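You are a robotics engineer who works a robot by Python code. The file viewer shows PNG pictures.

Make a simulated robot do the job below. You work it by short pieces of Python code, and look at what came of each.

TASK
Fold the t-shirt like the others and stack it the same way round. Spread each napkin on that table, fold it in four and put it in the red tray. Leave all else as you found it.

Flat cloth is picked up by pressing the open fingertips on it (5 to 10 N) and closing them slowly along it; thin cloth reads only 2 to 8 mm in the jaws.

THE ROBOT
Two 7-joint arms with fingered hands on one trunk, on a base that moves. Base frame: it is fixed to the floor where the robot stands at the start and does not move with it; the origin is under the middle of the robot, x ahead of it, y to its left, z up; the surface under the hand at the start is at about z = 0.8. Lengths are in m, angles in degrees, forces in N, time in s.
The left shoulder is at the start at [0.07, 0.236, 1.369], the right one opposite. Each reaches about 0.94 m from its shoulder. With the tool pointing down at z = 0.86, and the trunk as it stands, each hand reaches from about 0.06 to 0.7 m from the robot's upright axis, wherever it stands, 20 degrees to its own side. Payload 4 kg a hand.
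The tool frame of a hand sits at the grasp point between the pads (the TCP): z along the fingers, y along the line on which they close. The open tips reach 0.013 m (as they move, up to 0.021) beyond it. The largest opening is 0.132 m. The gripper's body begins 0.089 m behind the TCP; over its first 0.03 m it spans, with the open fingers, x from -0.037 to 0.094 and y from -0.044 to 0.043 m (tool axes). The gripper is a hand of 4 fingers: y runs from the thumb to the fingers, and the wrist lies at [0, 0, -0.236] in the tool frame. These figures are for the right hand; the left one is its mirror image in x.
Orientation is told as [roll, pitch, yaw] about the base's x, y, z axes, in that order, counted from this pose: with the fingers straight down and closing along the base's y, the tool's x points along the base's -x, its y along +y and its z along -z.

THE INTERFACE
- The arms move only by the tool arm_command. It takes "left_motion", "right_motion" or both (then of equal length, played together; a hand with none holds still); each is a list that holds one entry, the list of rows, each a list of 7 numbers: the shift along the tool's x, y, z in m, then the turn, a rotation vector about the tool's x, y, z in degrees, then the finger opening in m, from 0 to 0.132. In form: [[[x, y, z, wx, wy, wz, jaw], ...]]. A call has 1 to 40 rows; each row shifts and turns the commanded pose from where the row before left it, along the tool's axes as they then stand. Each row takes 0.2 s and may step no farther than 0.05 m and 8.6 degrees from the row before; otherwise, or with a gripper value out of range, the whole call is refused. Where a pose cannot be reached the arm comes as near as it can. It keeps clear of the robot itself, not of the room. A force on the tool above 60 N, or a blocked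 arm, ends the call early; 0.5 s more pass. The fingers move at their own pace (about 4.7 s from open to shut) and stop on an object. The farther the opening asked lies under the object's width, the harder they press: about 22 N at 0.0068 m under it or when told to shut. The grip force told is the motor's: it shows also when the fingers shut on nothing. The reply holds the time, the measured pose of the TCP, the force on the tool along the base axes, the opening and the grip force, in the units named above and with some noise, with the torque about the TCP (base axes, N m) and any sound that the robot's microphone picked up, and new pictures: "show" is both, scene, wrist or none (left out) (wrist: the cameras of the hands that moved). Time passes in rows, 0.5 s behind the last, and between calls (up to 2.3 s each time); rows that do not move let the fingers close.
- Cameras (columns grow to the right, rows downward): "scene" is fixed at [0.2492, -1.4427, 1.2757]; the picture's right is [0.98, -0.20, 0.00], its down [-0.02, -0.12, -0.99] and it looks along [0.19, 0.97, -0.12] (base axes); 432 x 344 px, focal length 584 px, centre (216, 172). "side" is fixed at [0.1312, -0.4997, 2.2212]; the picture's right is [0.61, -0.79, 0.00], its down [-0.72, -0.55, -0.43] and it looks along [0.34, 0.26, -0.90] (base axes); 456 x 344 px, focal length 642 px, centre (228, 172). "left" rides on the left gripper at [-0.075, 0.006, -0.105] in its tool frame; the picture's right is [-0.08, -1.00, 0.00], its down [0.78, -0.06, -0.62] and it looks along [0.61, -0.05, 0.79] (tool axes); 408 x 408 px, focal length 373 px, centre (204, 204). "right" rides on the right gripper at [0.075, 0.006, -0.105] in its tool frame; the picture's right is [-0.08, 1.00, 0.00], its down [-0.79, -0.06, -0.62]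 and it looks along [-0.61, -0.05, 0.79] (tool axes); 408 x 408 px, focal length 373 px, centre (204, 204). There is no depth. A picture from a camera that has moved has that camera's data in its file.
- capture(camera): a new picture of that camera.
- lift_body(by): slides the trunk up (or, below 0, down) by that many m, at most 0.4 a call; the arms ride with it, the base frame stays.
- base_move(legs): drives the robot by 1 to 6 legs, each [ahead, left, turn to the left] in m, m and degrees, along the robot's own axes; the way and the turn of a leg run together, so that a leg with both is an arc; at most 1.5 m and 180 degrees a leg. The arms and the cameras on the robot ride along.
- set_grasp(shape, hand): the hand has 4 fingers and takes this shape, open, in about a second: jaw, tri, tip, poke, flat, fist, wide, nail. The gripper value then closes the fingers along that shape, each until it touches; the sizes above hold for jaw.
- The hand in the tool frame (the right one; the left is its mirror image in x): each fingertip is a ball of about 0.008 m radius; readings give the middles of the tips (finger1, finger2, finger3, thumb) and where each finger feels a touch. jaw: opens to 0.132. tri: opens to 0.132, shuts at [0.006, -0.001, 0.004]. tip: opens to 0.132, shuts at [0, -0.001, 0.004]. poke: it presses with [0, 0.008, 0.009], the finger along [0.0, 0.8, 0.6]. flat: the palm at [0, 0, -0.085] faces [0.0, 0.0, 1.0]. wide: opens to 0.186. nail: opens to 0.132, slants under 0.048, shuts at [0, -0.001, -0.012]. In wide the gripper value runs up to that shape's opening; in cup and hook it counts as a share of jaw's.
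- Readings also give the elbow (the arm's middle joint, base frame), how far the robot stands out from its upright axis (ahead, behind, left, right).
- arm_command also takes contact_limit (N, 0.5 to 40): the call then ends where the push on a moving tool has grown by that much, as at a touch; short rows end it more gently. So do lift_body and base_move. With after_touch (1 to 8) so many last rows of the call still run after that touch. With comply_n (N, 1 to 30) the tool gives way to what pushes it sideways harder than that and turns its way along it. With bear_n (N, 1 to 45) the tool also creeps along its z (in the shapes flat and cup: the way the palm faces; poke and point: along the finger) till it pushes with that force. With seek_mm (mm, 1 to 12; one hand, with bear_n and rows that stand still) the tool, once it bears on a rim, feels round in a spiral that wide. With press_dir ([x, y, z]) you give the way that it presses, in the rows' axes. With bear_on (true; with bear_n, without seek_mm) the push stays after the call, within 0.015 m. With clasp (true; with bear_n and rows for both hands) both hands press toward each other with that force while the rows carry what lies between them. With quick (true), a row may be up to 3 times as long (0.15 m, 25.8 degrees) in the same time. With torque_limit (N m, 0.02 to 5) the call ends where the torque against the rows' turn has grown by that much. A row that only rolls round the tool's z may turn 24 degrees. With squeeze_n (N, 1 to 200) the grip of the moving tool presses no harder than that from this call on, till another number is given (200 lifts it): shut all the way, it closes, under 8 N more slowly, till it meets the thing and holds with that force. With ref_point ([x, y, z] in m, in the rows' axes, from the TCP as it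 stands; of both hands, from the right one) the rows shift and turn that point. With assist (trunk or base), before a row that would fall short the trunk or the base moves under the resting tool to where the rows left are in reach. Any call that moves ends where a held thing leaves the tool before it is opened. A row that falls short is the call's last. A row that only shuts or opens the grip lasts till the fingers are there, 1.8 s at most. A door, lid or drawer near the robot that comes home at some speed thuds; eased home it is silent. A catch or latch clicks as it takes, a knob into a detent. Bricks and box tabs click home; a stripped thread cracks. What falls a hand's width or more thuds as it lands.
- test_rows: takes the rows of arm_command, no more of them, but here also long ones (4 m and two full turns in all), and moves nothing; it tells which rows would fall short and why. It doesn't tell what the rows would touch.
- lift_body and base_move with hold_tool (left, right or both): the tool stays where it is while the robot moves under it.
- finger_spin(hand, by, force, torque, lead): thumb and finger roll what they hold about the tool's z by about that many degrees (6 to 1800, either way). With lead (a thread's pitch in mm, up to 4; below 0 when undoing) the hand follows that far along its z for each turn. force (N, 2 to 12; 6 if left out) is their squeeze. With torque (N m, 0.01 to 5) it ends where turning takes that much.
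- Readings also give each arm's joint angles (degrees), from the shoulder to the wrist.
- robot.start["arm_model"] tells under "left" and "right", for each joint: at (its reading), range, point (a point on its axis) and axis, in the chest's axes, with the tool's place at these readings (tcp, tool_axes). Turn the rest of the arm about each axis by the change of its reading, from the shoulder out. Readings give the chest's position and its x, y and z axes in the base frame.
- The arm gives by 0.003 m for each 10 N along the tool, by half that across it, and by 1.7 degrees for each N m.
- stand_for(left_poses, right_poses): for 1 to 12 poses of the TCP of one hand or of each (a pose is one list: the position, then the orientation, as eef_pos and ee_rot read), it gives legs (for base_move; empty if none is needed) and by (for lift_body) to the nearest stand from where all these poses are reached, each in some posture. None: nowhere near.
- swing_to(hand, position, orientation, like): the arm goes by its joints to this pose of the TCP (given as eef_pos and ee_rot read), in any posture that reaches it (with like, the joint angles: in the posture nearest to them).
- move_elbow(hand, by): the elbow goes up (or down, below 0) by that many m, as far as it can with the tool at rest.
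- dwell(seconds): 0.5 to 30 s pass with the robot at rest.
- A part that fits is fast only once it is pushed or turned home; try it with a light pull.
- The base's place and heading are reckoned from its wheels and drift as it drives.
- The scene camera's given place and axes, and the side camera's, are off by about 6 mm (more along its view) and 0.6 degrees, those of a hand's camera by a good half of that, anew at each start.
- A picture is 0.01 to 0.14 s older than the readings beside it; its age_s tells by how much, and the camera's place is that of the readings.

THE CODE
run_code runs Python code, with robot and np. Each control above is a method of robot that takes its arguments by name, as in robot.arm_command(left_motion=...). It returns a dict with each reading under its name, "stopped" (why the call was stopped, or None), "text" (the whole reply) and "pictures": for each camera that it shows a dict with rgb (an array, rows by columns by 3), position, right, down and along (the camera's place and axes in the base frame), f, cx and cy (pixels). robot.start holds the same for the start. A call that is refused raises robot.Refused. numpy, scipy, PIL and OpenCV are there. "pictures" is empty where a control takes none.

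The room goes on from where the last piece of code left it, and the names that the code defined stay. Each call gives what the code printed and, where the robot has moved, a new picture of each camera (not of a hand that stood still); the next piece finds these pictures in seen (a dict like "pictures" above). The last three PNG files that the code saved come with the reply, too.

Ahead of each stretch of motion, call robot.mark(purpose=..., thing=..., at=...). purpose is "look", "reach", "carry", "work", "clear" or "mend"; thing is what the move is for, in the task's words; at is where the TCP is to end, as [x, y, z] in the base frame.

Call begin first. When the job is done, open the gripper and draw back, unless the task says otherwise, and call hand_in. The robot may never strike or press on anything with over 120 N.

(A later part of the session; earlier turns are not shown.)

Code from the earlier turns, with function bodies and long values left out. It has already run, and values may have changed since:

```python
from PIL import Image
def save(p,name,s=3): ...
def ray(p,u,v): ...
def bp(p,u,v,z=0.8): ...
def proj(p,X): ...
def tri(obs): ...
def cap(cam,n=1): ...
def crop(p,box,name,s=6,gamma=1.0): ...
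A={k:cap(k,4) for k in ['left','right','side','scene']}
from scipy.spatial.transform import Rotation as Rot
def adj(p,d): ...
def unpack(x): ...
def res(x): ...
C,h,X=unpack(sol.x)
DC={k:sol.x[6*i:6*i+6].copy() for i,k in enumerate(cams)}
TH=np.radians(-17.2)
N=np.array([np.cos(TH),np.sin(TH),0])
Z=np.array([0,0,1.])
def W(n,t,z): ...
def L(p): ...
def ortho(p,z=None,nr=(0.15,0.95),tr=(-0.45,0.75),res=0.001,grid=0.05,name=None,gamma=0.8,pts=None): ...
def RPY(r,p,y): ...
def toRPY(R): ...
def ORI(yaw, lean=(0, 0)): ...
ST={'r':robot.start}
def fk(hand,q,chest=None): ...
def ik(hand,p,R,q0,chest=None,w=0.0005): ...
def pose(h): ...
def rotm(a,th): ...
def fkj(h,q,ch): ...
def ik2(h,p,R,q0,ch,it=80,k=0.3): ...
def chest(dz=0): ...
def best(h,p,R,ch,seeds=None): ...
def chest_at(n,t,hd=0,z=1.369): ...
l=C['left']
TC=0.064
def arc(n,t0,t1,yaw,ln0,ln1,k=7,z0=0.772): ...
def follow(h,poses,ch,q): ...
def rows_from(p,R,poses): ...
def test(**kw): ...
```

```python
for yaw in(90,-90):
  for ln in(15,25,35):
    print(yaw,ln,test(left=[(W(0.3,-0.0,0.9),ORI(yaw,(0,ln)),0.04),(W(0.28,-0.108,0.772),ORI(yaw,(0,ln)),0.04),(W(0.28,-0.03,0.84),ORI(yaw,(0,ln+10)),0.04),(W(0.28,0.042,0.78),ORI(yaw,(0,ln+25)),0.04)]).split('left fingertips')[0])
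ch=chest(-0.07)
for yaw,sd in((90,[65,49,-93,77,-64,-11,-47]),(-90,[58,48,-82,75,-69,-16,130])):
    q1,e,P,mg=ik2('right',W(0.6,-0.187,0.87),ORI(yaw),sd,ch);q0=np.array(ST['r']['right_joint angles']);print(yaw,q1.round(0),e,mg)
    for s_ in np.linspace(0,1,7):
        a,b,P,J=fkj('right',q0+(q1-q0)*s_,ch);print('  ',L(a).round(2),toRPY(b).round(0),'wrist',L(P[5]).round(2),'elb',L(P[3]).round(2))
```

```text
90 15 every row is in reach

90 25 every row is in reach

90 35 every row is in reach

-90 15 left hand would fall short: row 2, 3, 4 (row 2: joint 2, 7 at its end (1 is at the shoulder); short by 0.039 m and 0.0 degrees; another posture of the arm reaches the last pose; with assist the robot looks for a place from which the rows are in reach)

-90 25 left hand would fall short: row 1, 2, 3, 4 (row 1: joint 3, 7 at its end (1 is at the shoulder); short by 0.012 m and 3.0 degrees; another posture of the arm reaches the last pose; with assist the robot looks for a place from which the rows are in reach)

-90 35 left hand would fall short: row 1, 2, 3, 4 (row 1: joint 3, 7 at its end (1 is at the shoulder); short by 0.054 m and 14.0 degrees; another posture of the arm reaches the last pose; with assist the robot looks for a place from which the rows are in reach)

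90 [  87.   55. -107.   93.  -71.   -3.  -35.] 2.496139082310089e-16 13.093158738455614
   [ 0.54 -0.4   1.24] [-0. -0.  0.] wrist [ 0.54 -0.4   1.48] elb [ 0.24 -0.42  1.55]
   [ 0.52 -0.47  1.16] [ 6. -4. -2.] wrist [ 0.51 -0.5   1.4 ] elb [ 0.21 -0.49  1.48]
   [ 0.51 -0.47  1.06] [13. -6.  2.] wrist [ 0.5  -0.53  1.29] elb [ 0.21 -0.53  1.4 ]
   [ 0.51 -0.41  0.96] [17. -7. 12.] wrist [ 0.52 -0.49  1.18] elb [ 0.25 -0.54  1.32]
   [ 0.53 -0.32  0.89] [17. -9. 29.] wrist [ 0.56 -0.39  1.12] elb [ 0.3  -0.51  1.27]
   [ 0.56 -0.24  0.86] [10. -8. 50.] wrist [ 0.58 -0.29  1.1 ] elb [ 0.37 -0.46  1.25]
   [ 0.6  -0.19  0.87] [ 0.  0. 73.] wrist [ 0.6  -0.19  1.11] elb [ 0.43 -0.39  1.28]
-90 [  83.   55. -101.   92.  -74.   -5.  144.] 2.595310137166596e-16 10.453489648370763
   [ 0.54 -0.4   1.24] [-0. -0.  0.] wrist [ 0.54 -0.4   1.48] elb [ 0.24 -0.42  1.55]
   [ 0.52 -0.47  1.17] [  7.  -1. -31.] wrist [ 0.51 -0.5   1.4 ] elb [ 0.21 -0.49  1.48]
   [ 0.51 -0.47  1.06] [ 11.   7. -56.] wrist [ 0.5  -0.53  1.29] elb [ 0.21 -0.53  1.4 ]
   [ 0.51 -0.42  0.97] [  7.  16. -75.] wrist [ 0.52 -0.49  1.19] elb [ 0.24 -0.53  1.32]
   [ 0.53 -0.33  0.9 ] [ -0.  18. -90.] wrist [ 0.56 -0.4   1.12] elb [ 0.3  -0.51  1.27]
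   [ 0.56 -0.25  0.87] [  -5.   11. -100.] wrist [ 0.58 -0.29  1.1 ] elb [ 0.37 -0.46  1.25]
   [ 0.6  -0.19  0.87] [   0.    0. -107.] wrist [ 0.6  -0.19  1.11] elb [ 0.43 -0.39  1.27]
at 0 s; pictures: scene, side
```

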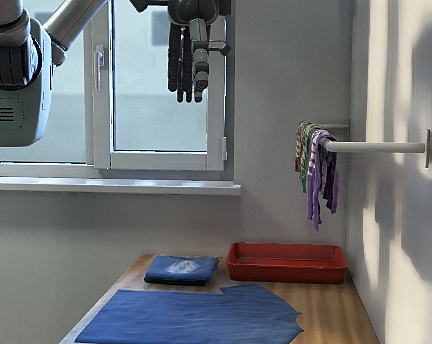

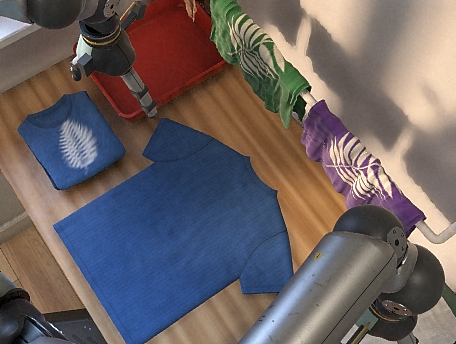

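```python
from scipy.interpolate import PchipInterpolator, CubicSpline
from scipy.spatial.transform import RotationSpline, Slerp
JAW={'left':0.132,'right':0.132}
def upd(r,show=True):
    ST['r']={**ST['r'],**r}
    if show: status(r)
    return r
def status(r=None):
    r0=r;r=ST['r']
    if r0 is not None and r0.get('stopped'): print('STOPPED:',r0['stopped'])
    for h in('left','right'):
        print(h,'ntz',L(r[h+'_eef_pos']).round(4),'rpy',r[h+'_ee_rot'],'F',r[h+'_force'],'w',r[h+'_grip_width'],'gf',r[h+'_gripper_force'],'q',np.round(r[h+'_joint angles']).astype(int).tolist())
    print('clock',r['clock'],'base',r['robot x, y, heading'],'chest z',r['chest position'][2])
def tips(h):
    p,R=pose(h);return np.array([p+R@np.array(t) for t in ST['r'][h+'_fingertips']])
def curve(h,wps,start=None):
    p,R=pose(h) if start is None else start[:2]
    j0=JAW[h] if start is None else start[2]
    Ps=np.array([p]+[w[0] for w in wps]);Rs=Rot.from_matrix(np.array([R]+[w[1] for w in wps]));Js=np.array([j0]+[w[2] for w in wps])
    d=np.maximum(np.linalg.norm(np.diff(Ps,axis=0),axis=1)/0.05,np.degrees((Rs[1:]*Rs[:-1].inv()).magnitude())/8.6)+1e-3
    u=np.r_[0,np.cumsum(d)];tot=u[-1];u/=tot
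    fp=PchipInterpolator(u,Ps);fr=Slerp(u,Rs)
    return (lambda s:(fp(s),fr(min(max(s,0),1)).as_matrix(),float(np.interp(s,u,Js)))),tot
def ease(k,a=0.25):
    x=(np.arange(k)+0.5)/k;v=np.minimum(1,np.minimum(x,1-x)/a);v=np.sin(v*np.pi/2)
    return np.cumsum(v)/v.sum()
def sample(fs,speed=0.8,k=None,a=0.25,vmax=None):
    # fs: {hand:f(s)}; smallest row count keeping each row under speed*limit
    for kk in ([k] if k else range(2,200)):
        out={h:[f(s) for s in ease(kk,a)] for h,f in fs.items()};ok=True
        for h,ps in out.items():
            rw=np.array(rows_from(*fs[h](0)[:2],ps))
            if np.linalg.norm(rw[:,:3],axis=1).max()>(vmax or 0.05*speed) or np.linalg.norm(rw[:,3:6],axis=1).max()>8.6*max(speed,0.85):ok=False
        if ok or k:return out
def play(seqs,show='none',quiet=False,**kw):
    n=len(next(iter(seqs.values())));pics={}
    allrows={h:rows_from(*pose(h),ps) for h,ps in seqs.items()}
    for i in range(0,n,40):
        r=robot.arm_command(**{h+'_motion':[rw[i:i+40]] for h,rw in allrows.items()},show=show,**kw)
        upd(r,False)
        if r['stopped']:break
    for h,ps in seqs.items():JAW[h]=ps[-1][2]
    if not quiet or r['stopped']:status(r)
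    if 'short' in r['text']:print([ln for ln in r['text'].split('\n') if 'short' in ln])
    return r
def go(speed=0.8,k=None,vmax=None,dry=False,opts=None,show='none',quiet=False,**wps):
    seqs=sample({h:curve(h,w)[0] for h,w in wps.items()},speed,k,vmax=vmax)
    if dry:
        t=robot.test_rows(**{h+'_motion':[rows_from(*pose(h),ps[:40])] for h,ps in seqs.items()})['text'];print(len(next(iter(seqs.values()))),t.split('fingertips at')[0]);return seqs
    return play(seqs,show=show,quiet=quiet,**(opts or {}))
def mark(purpose,thing,at): robot.mark(purpose=purpose,thing=thing,at=[float(v) for v in at])
mark('reach','t-shirt',W(0.58,-0.2,0.95))
upd(robot.lift_body(by=-0.07),False)
r=upd(robot.set_grasp(shape='tip',hand='right'),False)
r=upd(robot.set_grasp(shape='tip',hand='left'),False)
print(r['text'])
q1=ik2('right',W(0.58,-0.2,0.95),ORI(90),[87,55,-107,93,-71,-3,-35],chest())[0];print(q1)
r=upd(robot.swing_to(hand='right',position=list(map(float,W(0.58,-0.2,0.95))),orientation=list(map(float,toRPY(ORI(90)))),like=list(map(float,q1))))
```

```text
clock: 3.2
left_eef_pos: [0.4867, 0.0073, 1.2243]
left_ee_rot: [0.1, 0.1, 0.0]
left_force: [0.1, 0.4, 0.1]
left_ft_torque: [-0.07, 0.02, 0.0]
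left_grip_width: 0.132
left_gripper_force: 0.0
left_shape: tip
left_fingertips: [[-0.0232, 0.1008, -0.0109], [0.0002, 0.0746, 0.0049], [0.0234, 0.1011, -0.0107], [0.0007, -0.0757, 0.0035]]
left_joint angles: [143.7, 6.5, -120.3, 95.6, -61.9, 50.8, -92.6]
left_elbow: [0.289, 0.248, 1.5711]
right_eef_pos: [0.4014, -0.5409, 1.2407]
right_ee_rot: [0.1, -0.2, 0.4]
right_force: [0.0, 0.1, 0.1]
right_ft_torque: [-0.03, 0.0, 0.0]
right_grip_width: 0.132
right_gripper_force: 0.0
right_shape: tip
right_fingertips: [[0.0231, 0.1027, -0.0114], [0.0003, 0.0746, 0.0047], [-0.0228, 0.1016, -0.0125], [-0.0003, -0.0762, 0.0049]]
right_joint angles: [-0.5, 137.4, -4.0, 97.5, -76.8, 46.2, 11.4]
right_elbow: [0.104, -0.4721, 1.5529]
trunk travel left (down, up): [-0.779, 0.161]
robot x, y, heading: [0.0021, -0.0009, -0.2]
stands out: [0.59, 0.29, 0.31, 0.63]
chest position: [0.0037, -0.0022, 1.299]
chest axes: [[1.0, 0.0, -0.0027], [0.0, 1.0, 0.0017], [0.0027, -0.0017, 1.0]]
[ 102.5702   59.3518 -113.8055  103.4428  -75.9446    3.225   -29.6443]
left ntz [0.4628 0.151  1.2242] rpy [0.1, 0.1, 0.0] F [-0.1, 0.0, 0.0] w 0.132 gf 0.0 q [144, 6, -120, 96, -62, 51, -93]
right ntz [ 0.5797 -0.2001  0.9496] rpy [0.0, -0.1, 72.7] F [-0.2, 0.1, -0.1] w 0.132 gf 0.0 q [106, 59, -118, 105, -74, 4, -28]
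clock 8.3 base [0.0021, -0.0009, -0.2] chest z 1.298
at 8 s; pictures: scene, right, left, side
```

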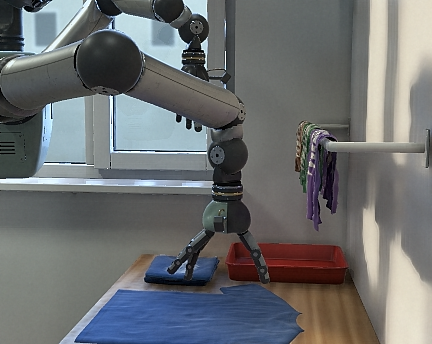

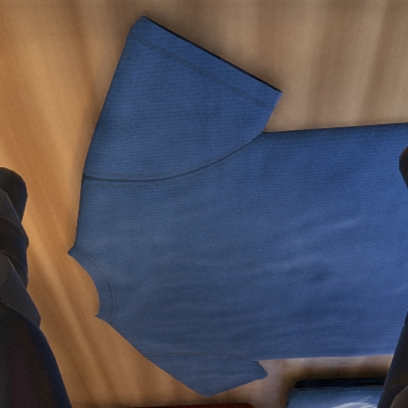

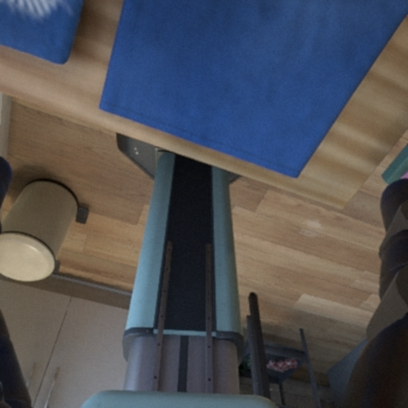

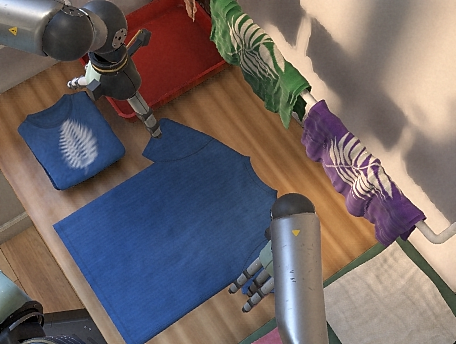

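```python
status()
B={k:cap(k,4) for k in ['right','side','scene']}
def cam(p,k): return adj(p,DC[k]) if k in('side','scene') else p
ortho(B['right'],nr=(0.4,0.8),tr=(-0.3,0.3),res=0.0006,name='o_right.png')
d=np.abs(B['side']['rgb'].astype(int)-A['side']['rgb']).sum(2);d2=np.abs(B['scene']['rgb'].astype(int)-A['scene']['rgb']).sum(2)
Image.fromarray(np.clip(np.hstack([d,d2])*4,0,255).astype(np.uint8)).resize((888*2,344*2)).save('diff.png')
crop(B['side'],(240,190,456,344),'side_c.png',6,0.9)
```

```text
left ntz [0.4628 0.151  1.2242] rpy [0.1, 0.1, 0.0] F [-0.1, 0.0, 0.0] w 0.132 gf 0.0 q [144, 6, -120, 96, -62, 51, -93]
right ntz [ 0.5797 -0.2001  0.9496] rpy [0.0, -0.1, 72.7] F [-0.2, 0.1, -0.1] w 0.132 gf 0.0 q [106, 59, -118, 105, -74, 4, -28]
clock 8.3 base [0.0021, -0.0009, -0.2] chest z 1.298
at 8 s; pictures: o_right.png, diff.png, side_c.png
```

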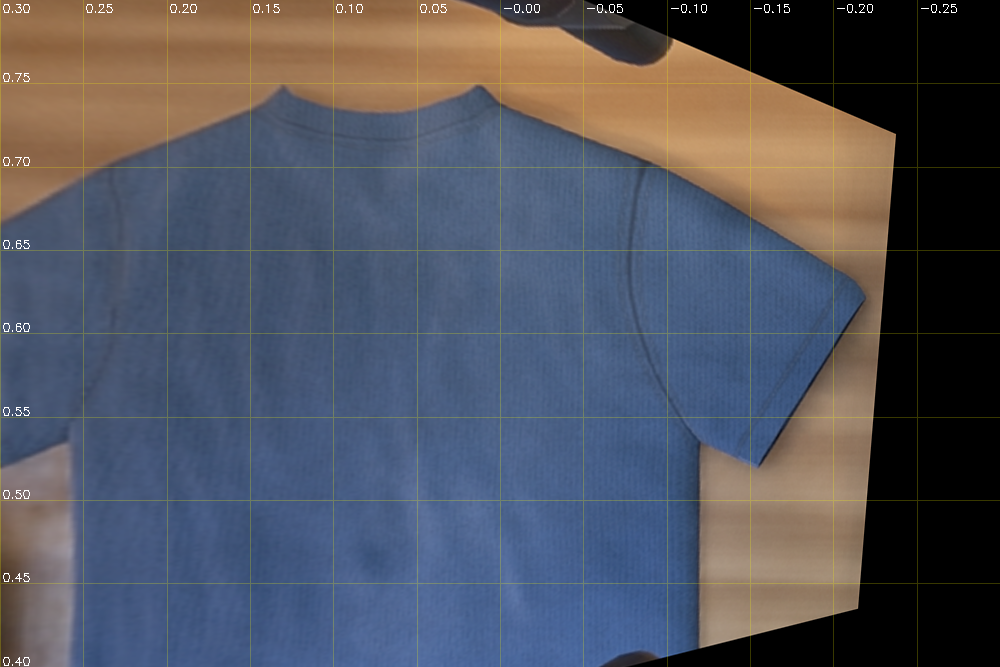

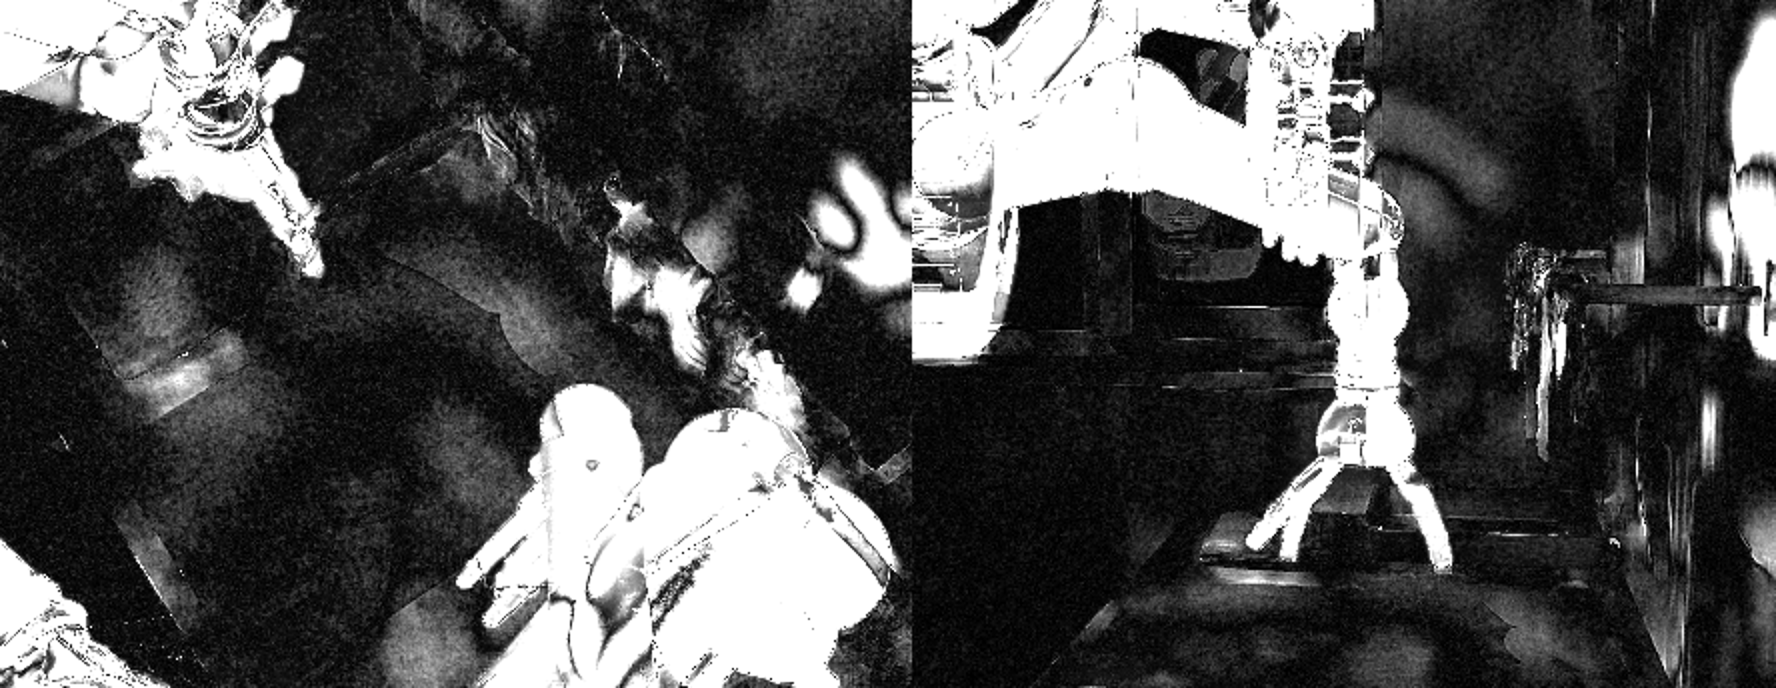

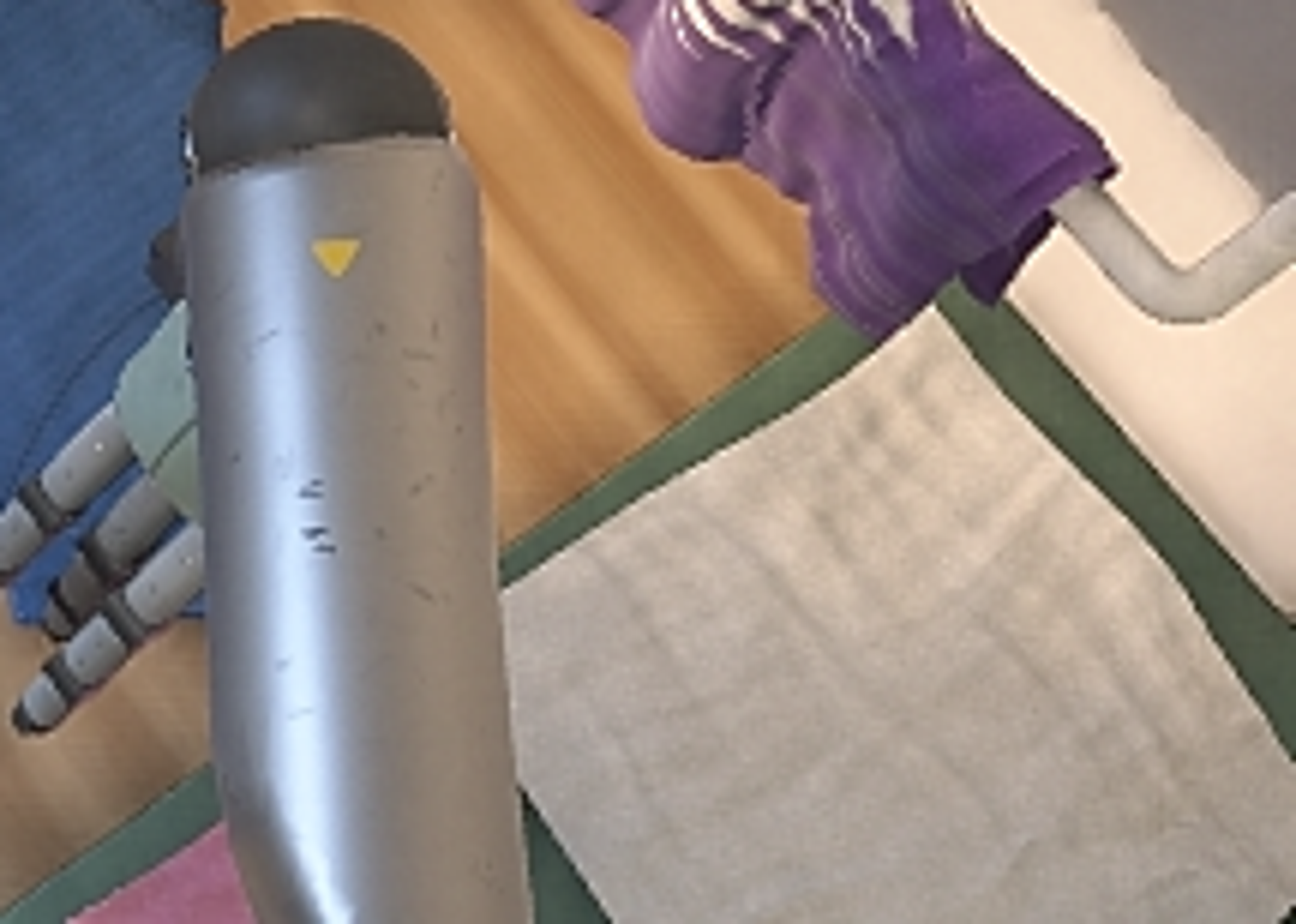

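```python
mark('reach','t-shirt',W(0.31,-0.05,0.97))
r=go(left=[(W(0.31,-0.05,0.97),ORI(90,(0,20)),0.06)],right=[(W(0.595,-0.19,0.86),ORI(90),0.06)])
B={k:cap(k,3) for k in ['right','left']}
save(B['left'],'left.png');ortho(B['left'],z=0.8,nr=(0.15,0.95),tr=(-1.1,0.1),name='o_left.png')
print(ST['r']['left_fingertips'],ST['r']['right_fingertips'])
```

```text
left ntz [ 0.3087 -0.0495  0.9701] rpy [0.1, 19.8, 72.8] F [0.6, 0.8, -0.3] w 0.0597 gf 0.1 q [102, 1, -106, 122, -51, -3, 12]
right ntz [ 0.5949 -0.1904  0.8601] rpy [0.1, -0.2, 72.7] F [0.0, 0.0, 0.0] w 0.0597 gf 0.0 q [94, 54, -119, 95, -64, 0, -32]
clock 12.0 base [0.0021, -0.0009, -0.2] chest z 1.2999
[[-0.0223, 0.1028, -0.0122], [0.0006, 0.0379, 0.0051], [0.0228, 0.1029, -0.0121], [-0.0008, -0.0396, 0.0026]] [[0.0229, 0.1002, -0.0099], [-0.0001, 0.0379, 0.0052], [-0.0235, 0.0995, -0.0102], [0.0002, -0.0394, 0.004]]
at 12 s; pictures: scene, right, left, side, left.png, o_left.png
```

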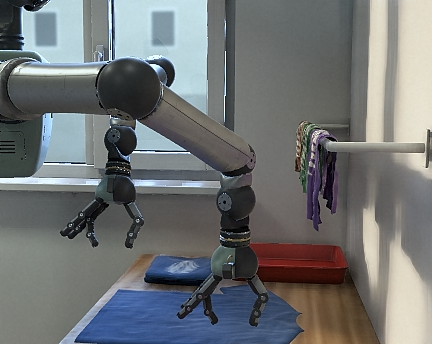

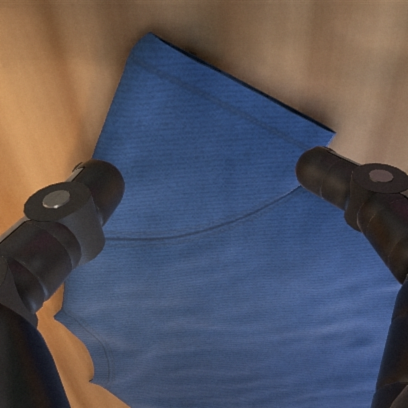

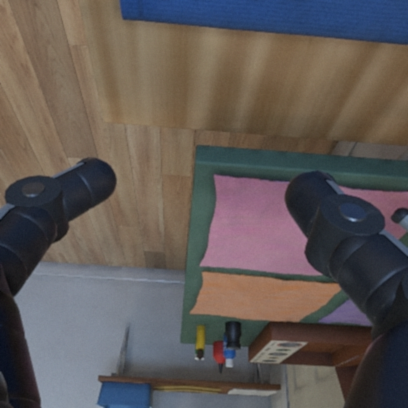

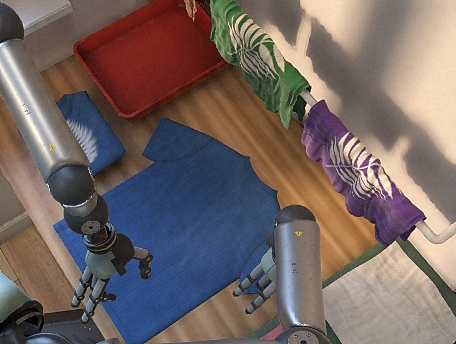

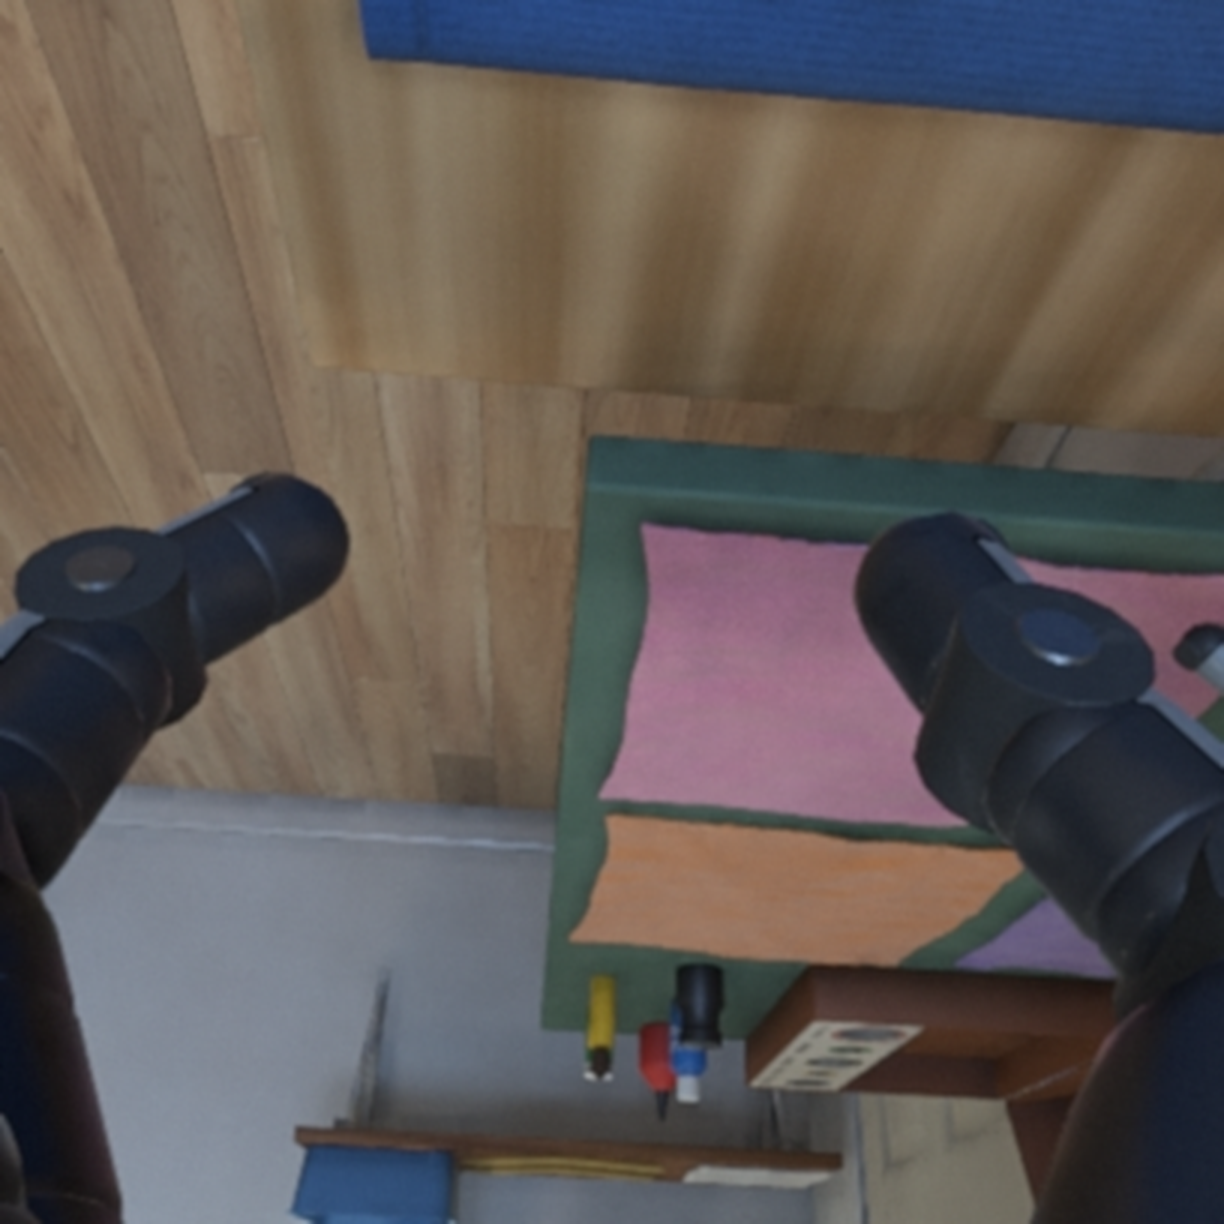

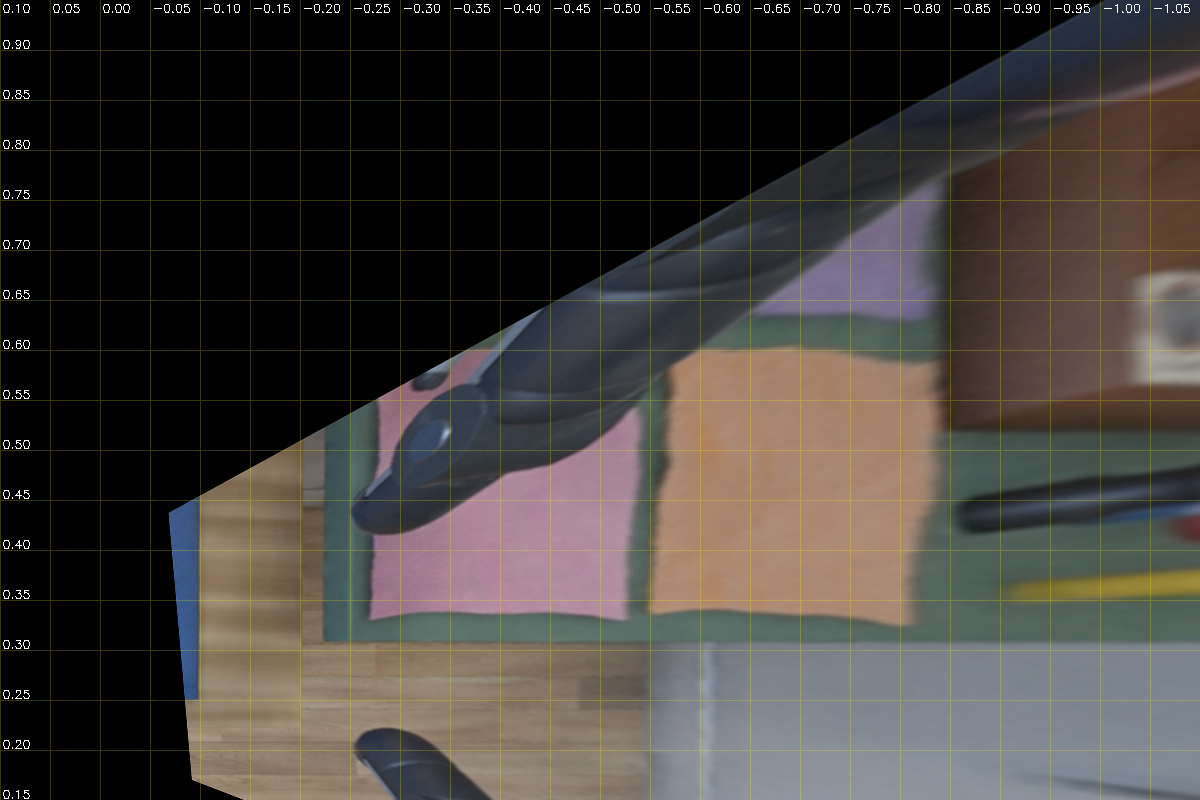

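```python
mark('reach','t-shirt',W(0.605,-0.183,0.778))
r=go(left=[(W(0.287,-0.098,0.83),ORI(90,(2,16)),0.042),(W(0.285,-0.104,0.786),ORI(90,(2,15)),0.042)],right=[(W(0.605,-0.183,0.82),ORI(90,(1,0)),0.042),(W(0.605,-0.183,0.786),ORI(90,(1,0)),0.042)])
print(L(tips('left')),L(tips('right')))
```

```text
left ntz [ 0.2858 -0.105   0.7862] rpy [1.9, 15.5, 73.0] F [0.5, 0.8, 0.0] w 0.0406 gf 0.1 q [74, -13, -117, 97, -52, -17, -2]
right ntz [ 0.605  -0.1833  0.7861] rpy [0.9, 0.2, 73.1] F [-0.3, 0.1, 0.2] w 0.0413 gf 0.1 q [86, 47, -122, 85, -55, 1, -34]
clock 13.7 base [0.0021, -0.0009, -0.2] chest z 1.2992
[[ 0.1882 -0.0805  0.7904]
 [ 0.2563 -0.106   0.7827]
 [ 0.1881 -0.1249  0.8034]
 [ 0.3158 -0.1058  0.7815]] [[ 0.5075 -0.2062  0.7958]
 [ 0.5758 -0.183   0.782 ]
 [ 0.5056 -0.1604  0.7972]
 [ 0.6349 -0.1834  0.7812]]
at 14 s; pictures: scene, right, left, side
```

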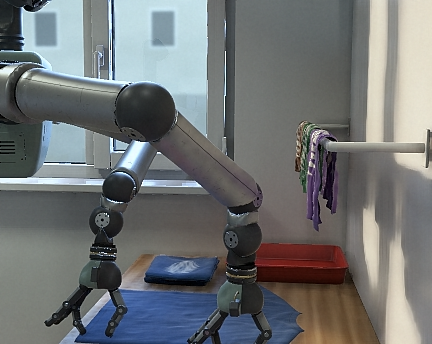

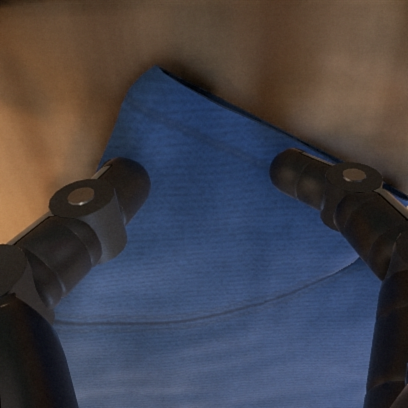

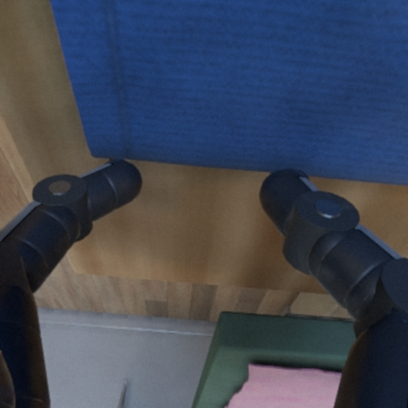

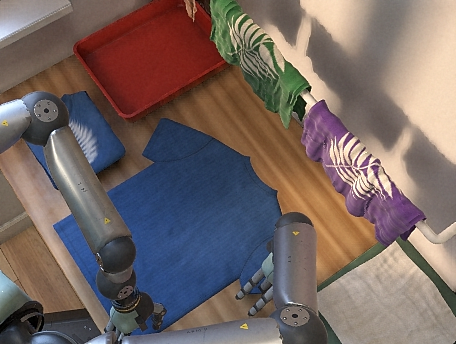

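```python
def pair(name,z=None,half=0.09,res=0.0003,hands=('left','right'),P=None):
    ims=[]
    for h in hands:
        p=(P or seen)[h];c=L(pose(h)[0]);tp=L(tips(h))[[1,3]]
        ims.append(ortho(p,z=z,nr=(c[0]-half,c[0]+half),tr=(c[1]-half,c[1]+half),res=res,grid=0.02,pts=tp))
    Image.fromarray(np.hstack(ims)).save(name)
pair('pair.png',z=0.763)
```

```text
at 14 s; pictures: pair.png
```

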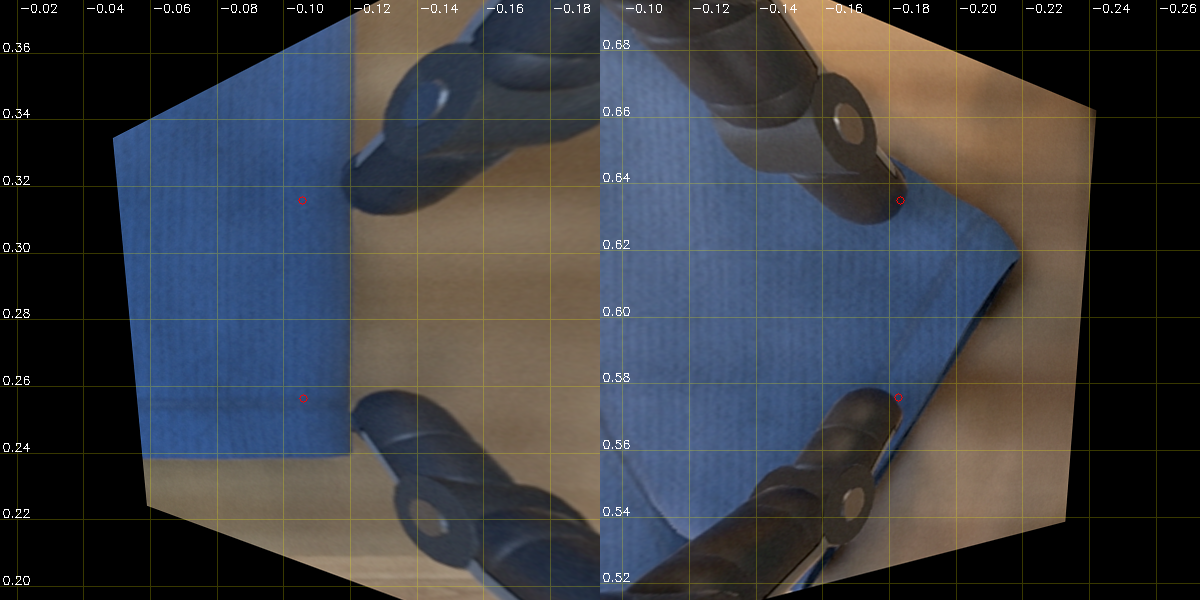

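```python
def pinch(drift,force=6,wait=7,step=0.004,hold=3,**kw):
    # drift: {hand: world shift while closing}
    k=int(np.ceil(max(JAW[h] for h in drift)/step));mo={}
    for h,dv in drift.items():
        p,R=pose(h);d=R.T@np.asarray(dv,float)/k;j0=JAW[h]
        mo[h+'_motion']=[[[0,0,0,0,0,0,j0]]*wait+[[float(d[0]),float(d[1]),float(d[2]),0,0,0,float(max(0,j0*(1-(i+1)/k)))] for i in range(k)]+[[0,0,0,0,0,0,0]]*hold]
        JAW[h]=0.0
    r=robot.arm_command(**mo,bear_n=force,**kw);upd(r);return r
mark('work','t-shirt',W(0.597,-0.183,0.775))
r=pinch({'left':0.007*N,'right':-0.008*N})
print(r['text'])
print(L(tips('left')),L(tips('right')))
```

```text
STOPPED: stopped in row 14 (left hand): the held thing left the tool; the commanded pose is now the measured one
left ntz [ 0.2885 -0.1091  0.774 ] rpy [1.8, 15.3, 73.0] F [-1.4, 1.9, 6.1] w 0.0149 gf 0.2 q [73, -14, -118, 94, -51, -16, -3]
right ntz [ 0.6004 -0.1828  0.7749] rpy [0.8, 0.2, 73.1] F [0.1, -0.5, 2.9] w 0.0112 gf 10.8 q [84, 46, -122, 84, -54, 0, -34]
clock 20.2 base [0.0021, -0.0009, -0.2] chest z 1.2991
clock: 20.2
left_eef_pos: [0.2433, -0.1895, 0.774]
left_ee_rot: [1.8, 15.3, 73.0]
left_force: [-1.4, 1.9, 6.1]
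left_ft_torque: [-0.14, 0.02, 0.01]
left_grip_width: 0.0149
left_gripper_force: 0.2
left_shape: tip
left_fingertips: [[-0.0225, 0.1014, -0.0105], [0.0001, 0.0153, 0.0047], [0.0236, 0.1012, -0.0105], [0.0003, -0.0163, 0.0035]]
left_touch: [-, -, -, [-0.0058, -0.0176, 0.0144]]
left_joint angles: [72.9, -13.8, -118.4, 94.4, -51.0, -16.5, -3.4]
left_elbow: [0.3822, 0.1261, 1.1881]
right_eef_pos: [0.5195, -0.3522, 0.7749]
right_ee_rot: [0.8, 0.2, 73.1]
right_force: [0.1, -0.5, 2.9]
right_ft_torque: [-0.03, -0.07, 0.0]
right_grip_width: 0.0112
right_gripper_force: 10.8
right_shape: tip
right_fingertips: [[0.0229, 0.0874, 0.0002], [-0.0001, 0.0069, 0.0018], [-0.0237, 0.0848, 0.0013], [0.0001, -0.0125, 0.0018]]
right_touch: [-, -, -, [-0.0036, -0.014, 0.0135]]
right_joint angles: [84.4, 46.4, -121.9, 84.2, -54.4, -0.1, -34.3]
right_elbow: [0.326, -0.469, 1.2571]
left joints allow a turn about the tool's z of: [180.0, -200.0]
right joints allow a turn about the tool's z of: [220.0, -140.0]
trunk travel left (down, up): [-0.778, 0.162]
robot x, y, heading: [0.0021, -0.0009, -0.2]
stands out: [0.58, 0.29, 0.3, 0.55]
chest position: [0.0033, -0.0021, 1.2991]
chest axes: [[1.0, -0.0001, -0.0027], [0.0001, 1.0, 0.0016], [0.0027, -0.0016, 1.0]]
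stopped in row 14 (left hand): the held thing left the tool; the commanded pose is now the measured one
[[ 0.1873 -0.0841  0.7813]
 [ 0.273  -0.1103  0.77  ]
 [ 0.1877 -0.1286  0.7934]
 [ 0.3046 -0.1104  0.7702]] [[ 0.5131 -0.2062  0.776 ]
 [ 0.5935 -0.1828  0.7732]
 [ 0.5155 -0.1596  0.7747]
 [ 0.6129 -0.1829  0.7729]]
at 20 s; pictures: scene, right, left, side
```

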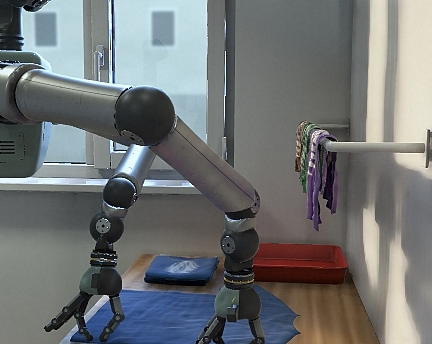

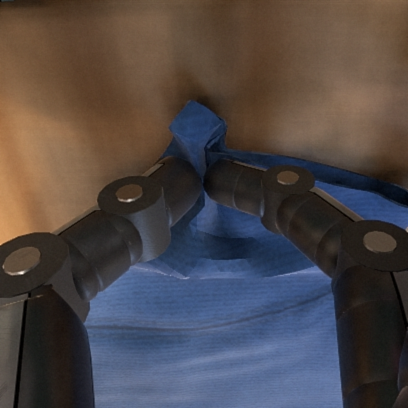

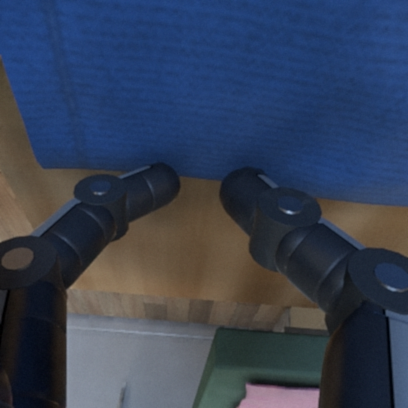

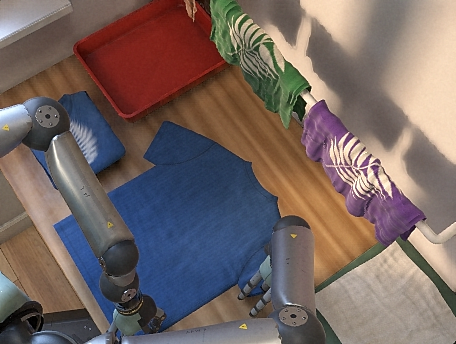

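```python
pair('pair.png',z=0.763)
ortho(cam(cap('side',3),'side'),name='o_side.png',tr=(-0.3,0.65),nr=(0.15,0.85))
crop(seen['right'],(120,70,320,290),'r_c.png',5,0.7)
```

```text
at 21 s; pictures: pair.png, o_side.png, r_c.png
```

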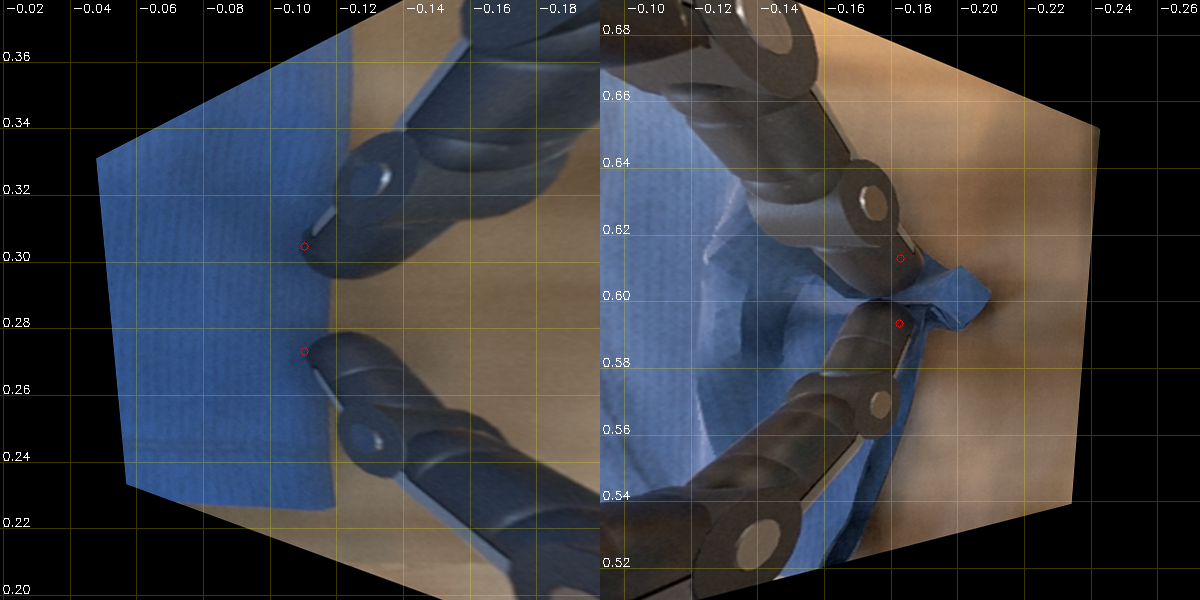

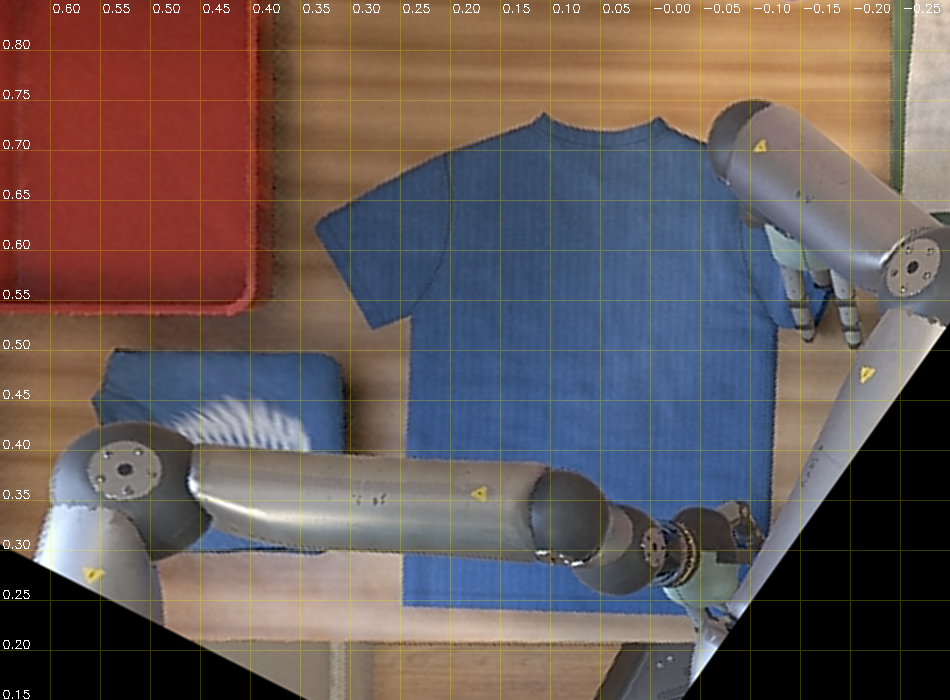

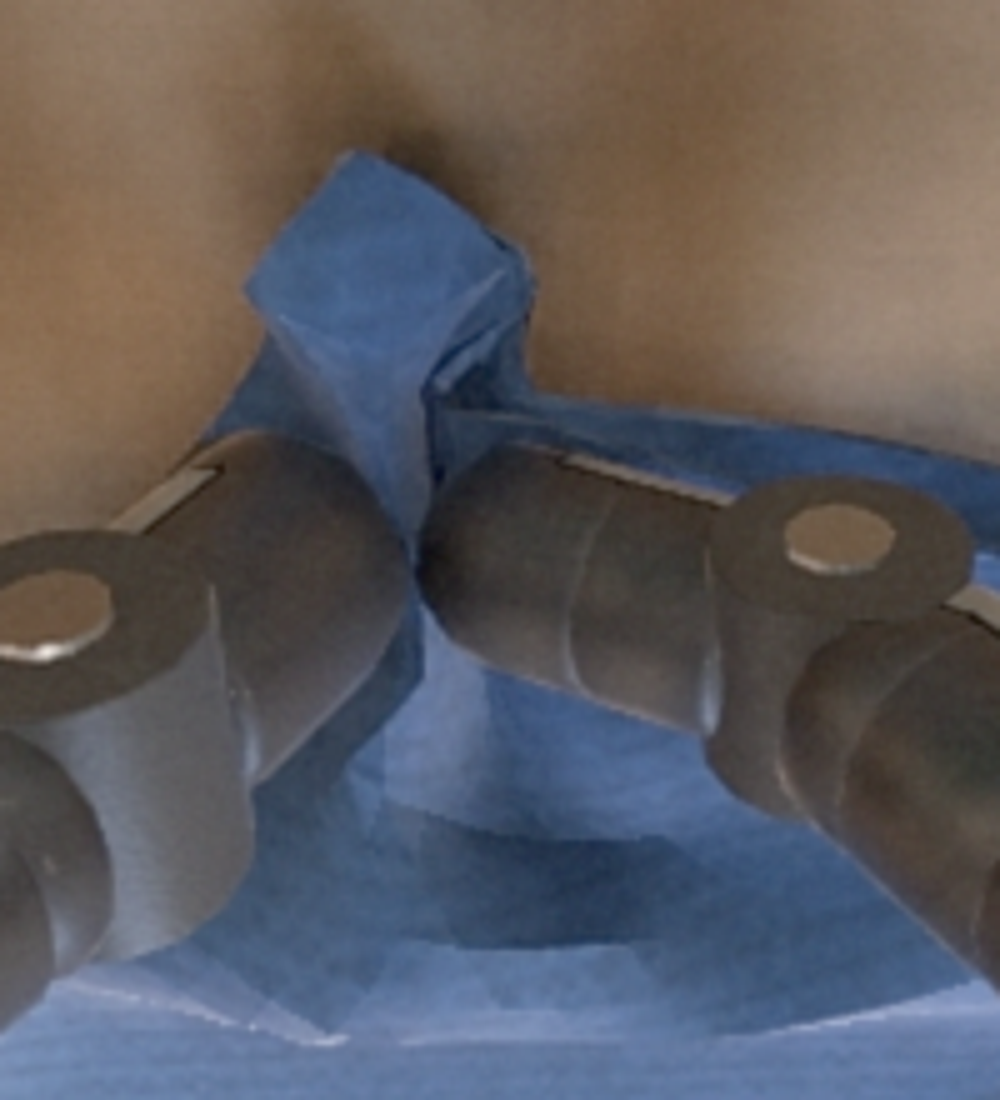

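```python
mark('mend','t-shirt',W(0.272,-0.098,0.775))
r=go(left=[(W(0.284,-0.106,0.785),ORI(90,(0,15)),0.02),(W(0.273,-0.097,0.785),ORI(90,(-1,15)),0.04),(W(0.272,-0.097,0.780),ORI(90,(-1.3,15)),0.046)],k=7,quiet=True)
def press(hands,force=7,k=6,**kw):
    R=pose(hands[0])[1]
    ex={'press_dir':[float(v) for v in R.T@(-Z)]} if len(hands)==1 else {}
    r=robot.arm_command(**{h+'_motion':[[[0,0,0,0,0,0,JAW[h]]]*k] for h in hands},bear_n=force,**ex,**kw);upd(r);touch(hands);return r
def touch(hands):
    r=ST['r']
    for h in hands:
        R=pose(h)[1];F=np.array(r[h+'_force']);M=np.array(r[h+'_ft_torque'])
        print(h,[ln for ln in r['text'].split('\n') if ln.startswith(h+'_touch')],'M tool',(R.T@M).round(3),'F tool',(R.T@F).round(1));print(L(tips(h))[[1,3]],np.array(r[h+'_fingertips'])[[1,3]].tolist())
print(R.T@np.array(ST['r']['left_ft_torque']) if False else ST['r']['left_ft_torque'])
r=press(['left'],7,6,bear_on=True)
```

```text
[-0.09, 0.06, 0.0]
left ntz [ 0.273  -0.0973  0.7741] rpy [-1.2, 15.0, 72.5] F [-0.1, 1.0, 7.2] w 0.0459 gf 0.2 q [71, -12, -118, 99, -52, -24, -2]
right ntz [ 0.6007 -0.1827  0.7756] rpy [0.8, 0.2, 73.1] F [0.1, -0.7, 5.6] w 0.0073 gf 0.6 q [84, 46, -122, 84, -54, 0, -34]
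clock 24.6 base [0.0021, -0.0009, -0.2] chest z 1.3001
left [] M tool [-0.227  0.093 -0.052] F tool [ 1.   0.2 -7.2]
[[ 0.2416 -0.0984  0.7693]
 [ 0.3055 -0.0986  0.7702]] [[0.0, 0.0315, 0.0043], [0.0001, -0.0324, 0.0047]]
at 25 s; pictures: scene, right, left, side
```

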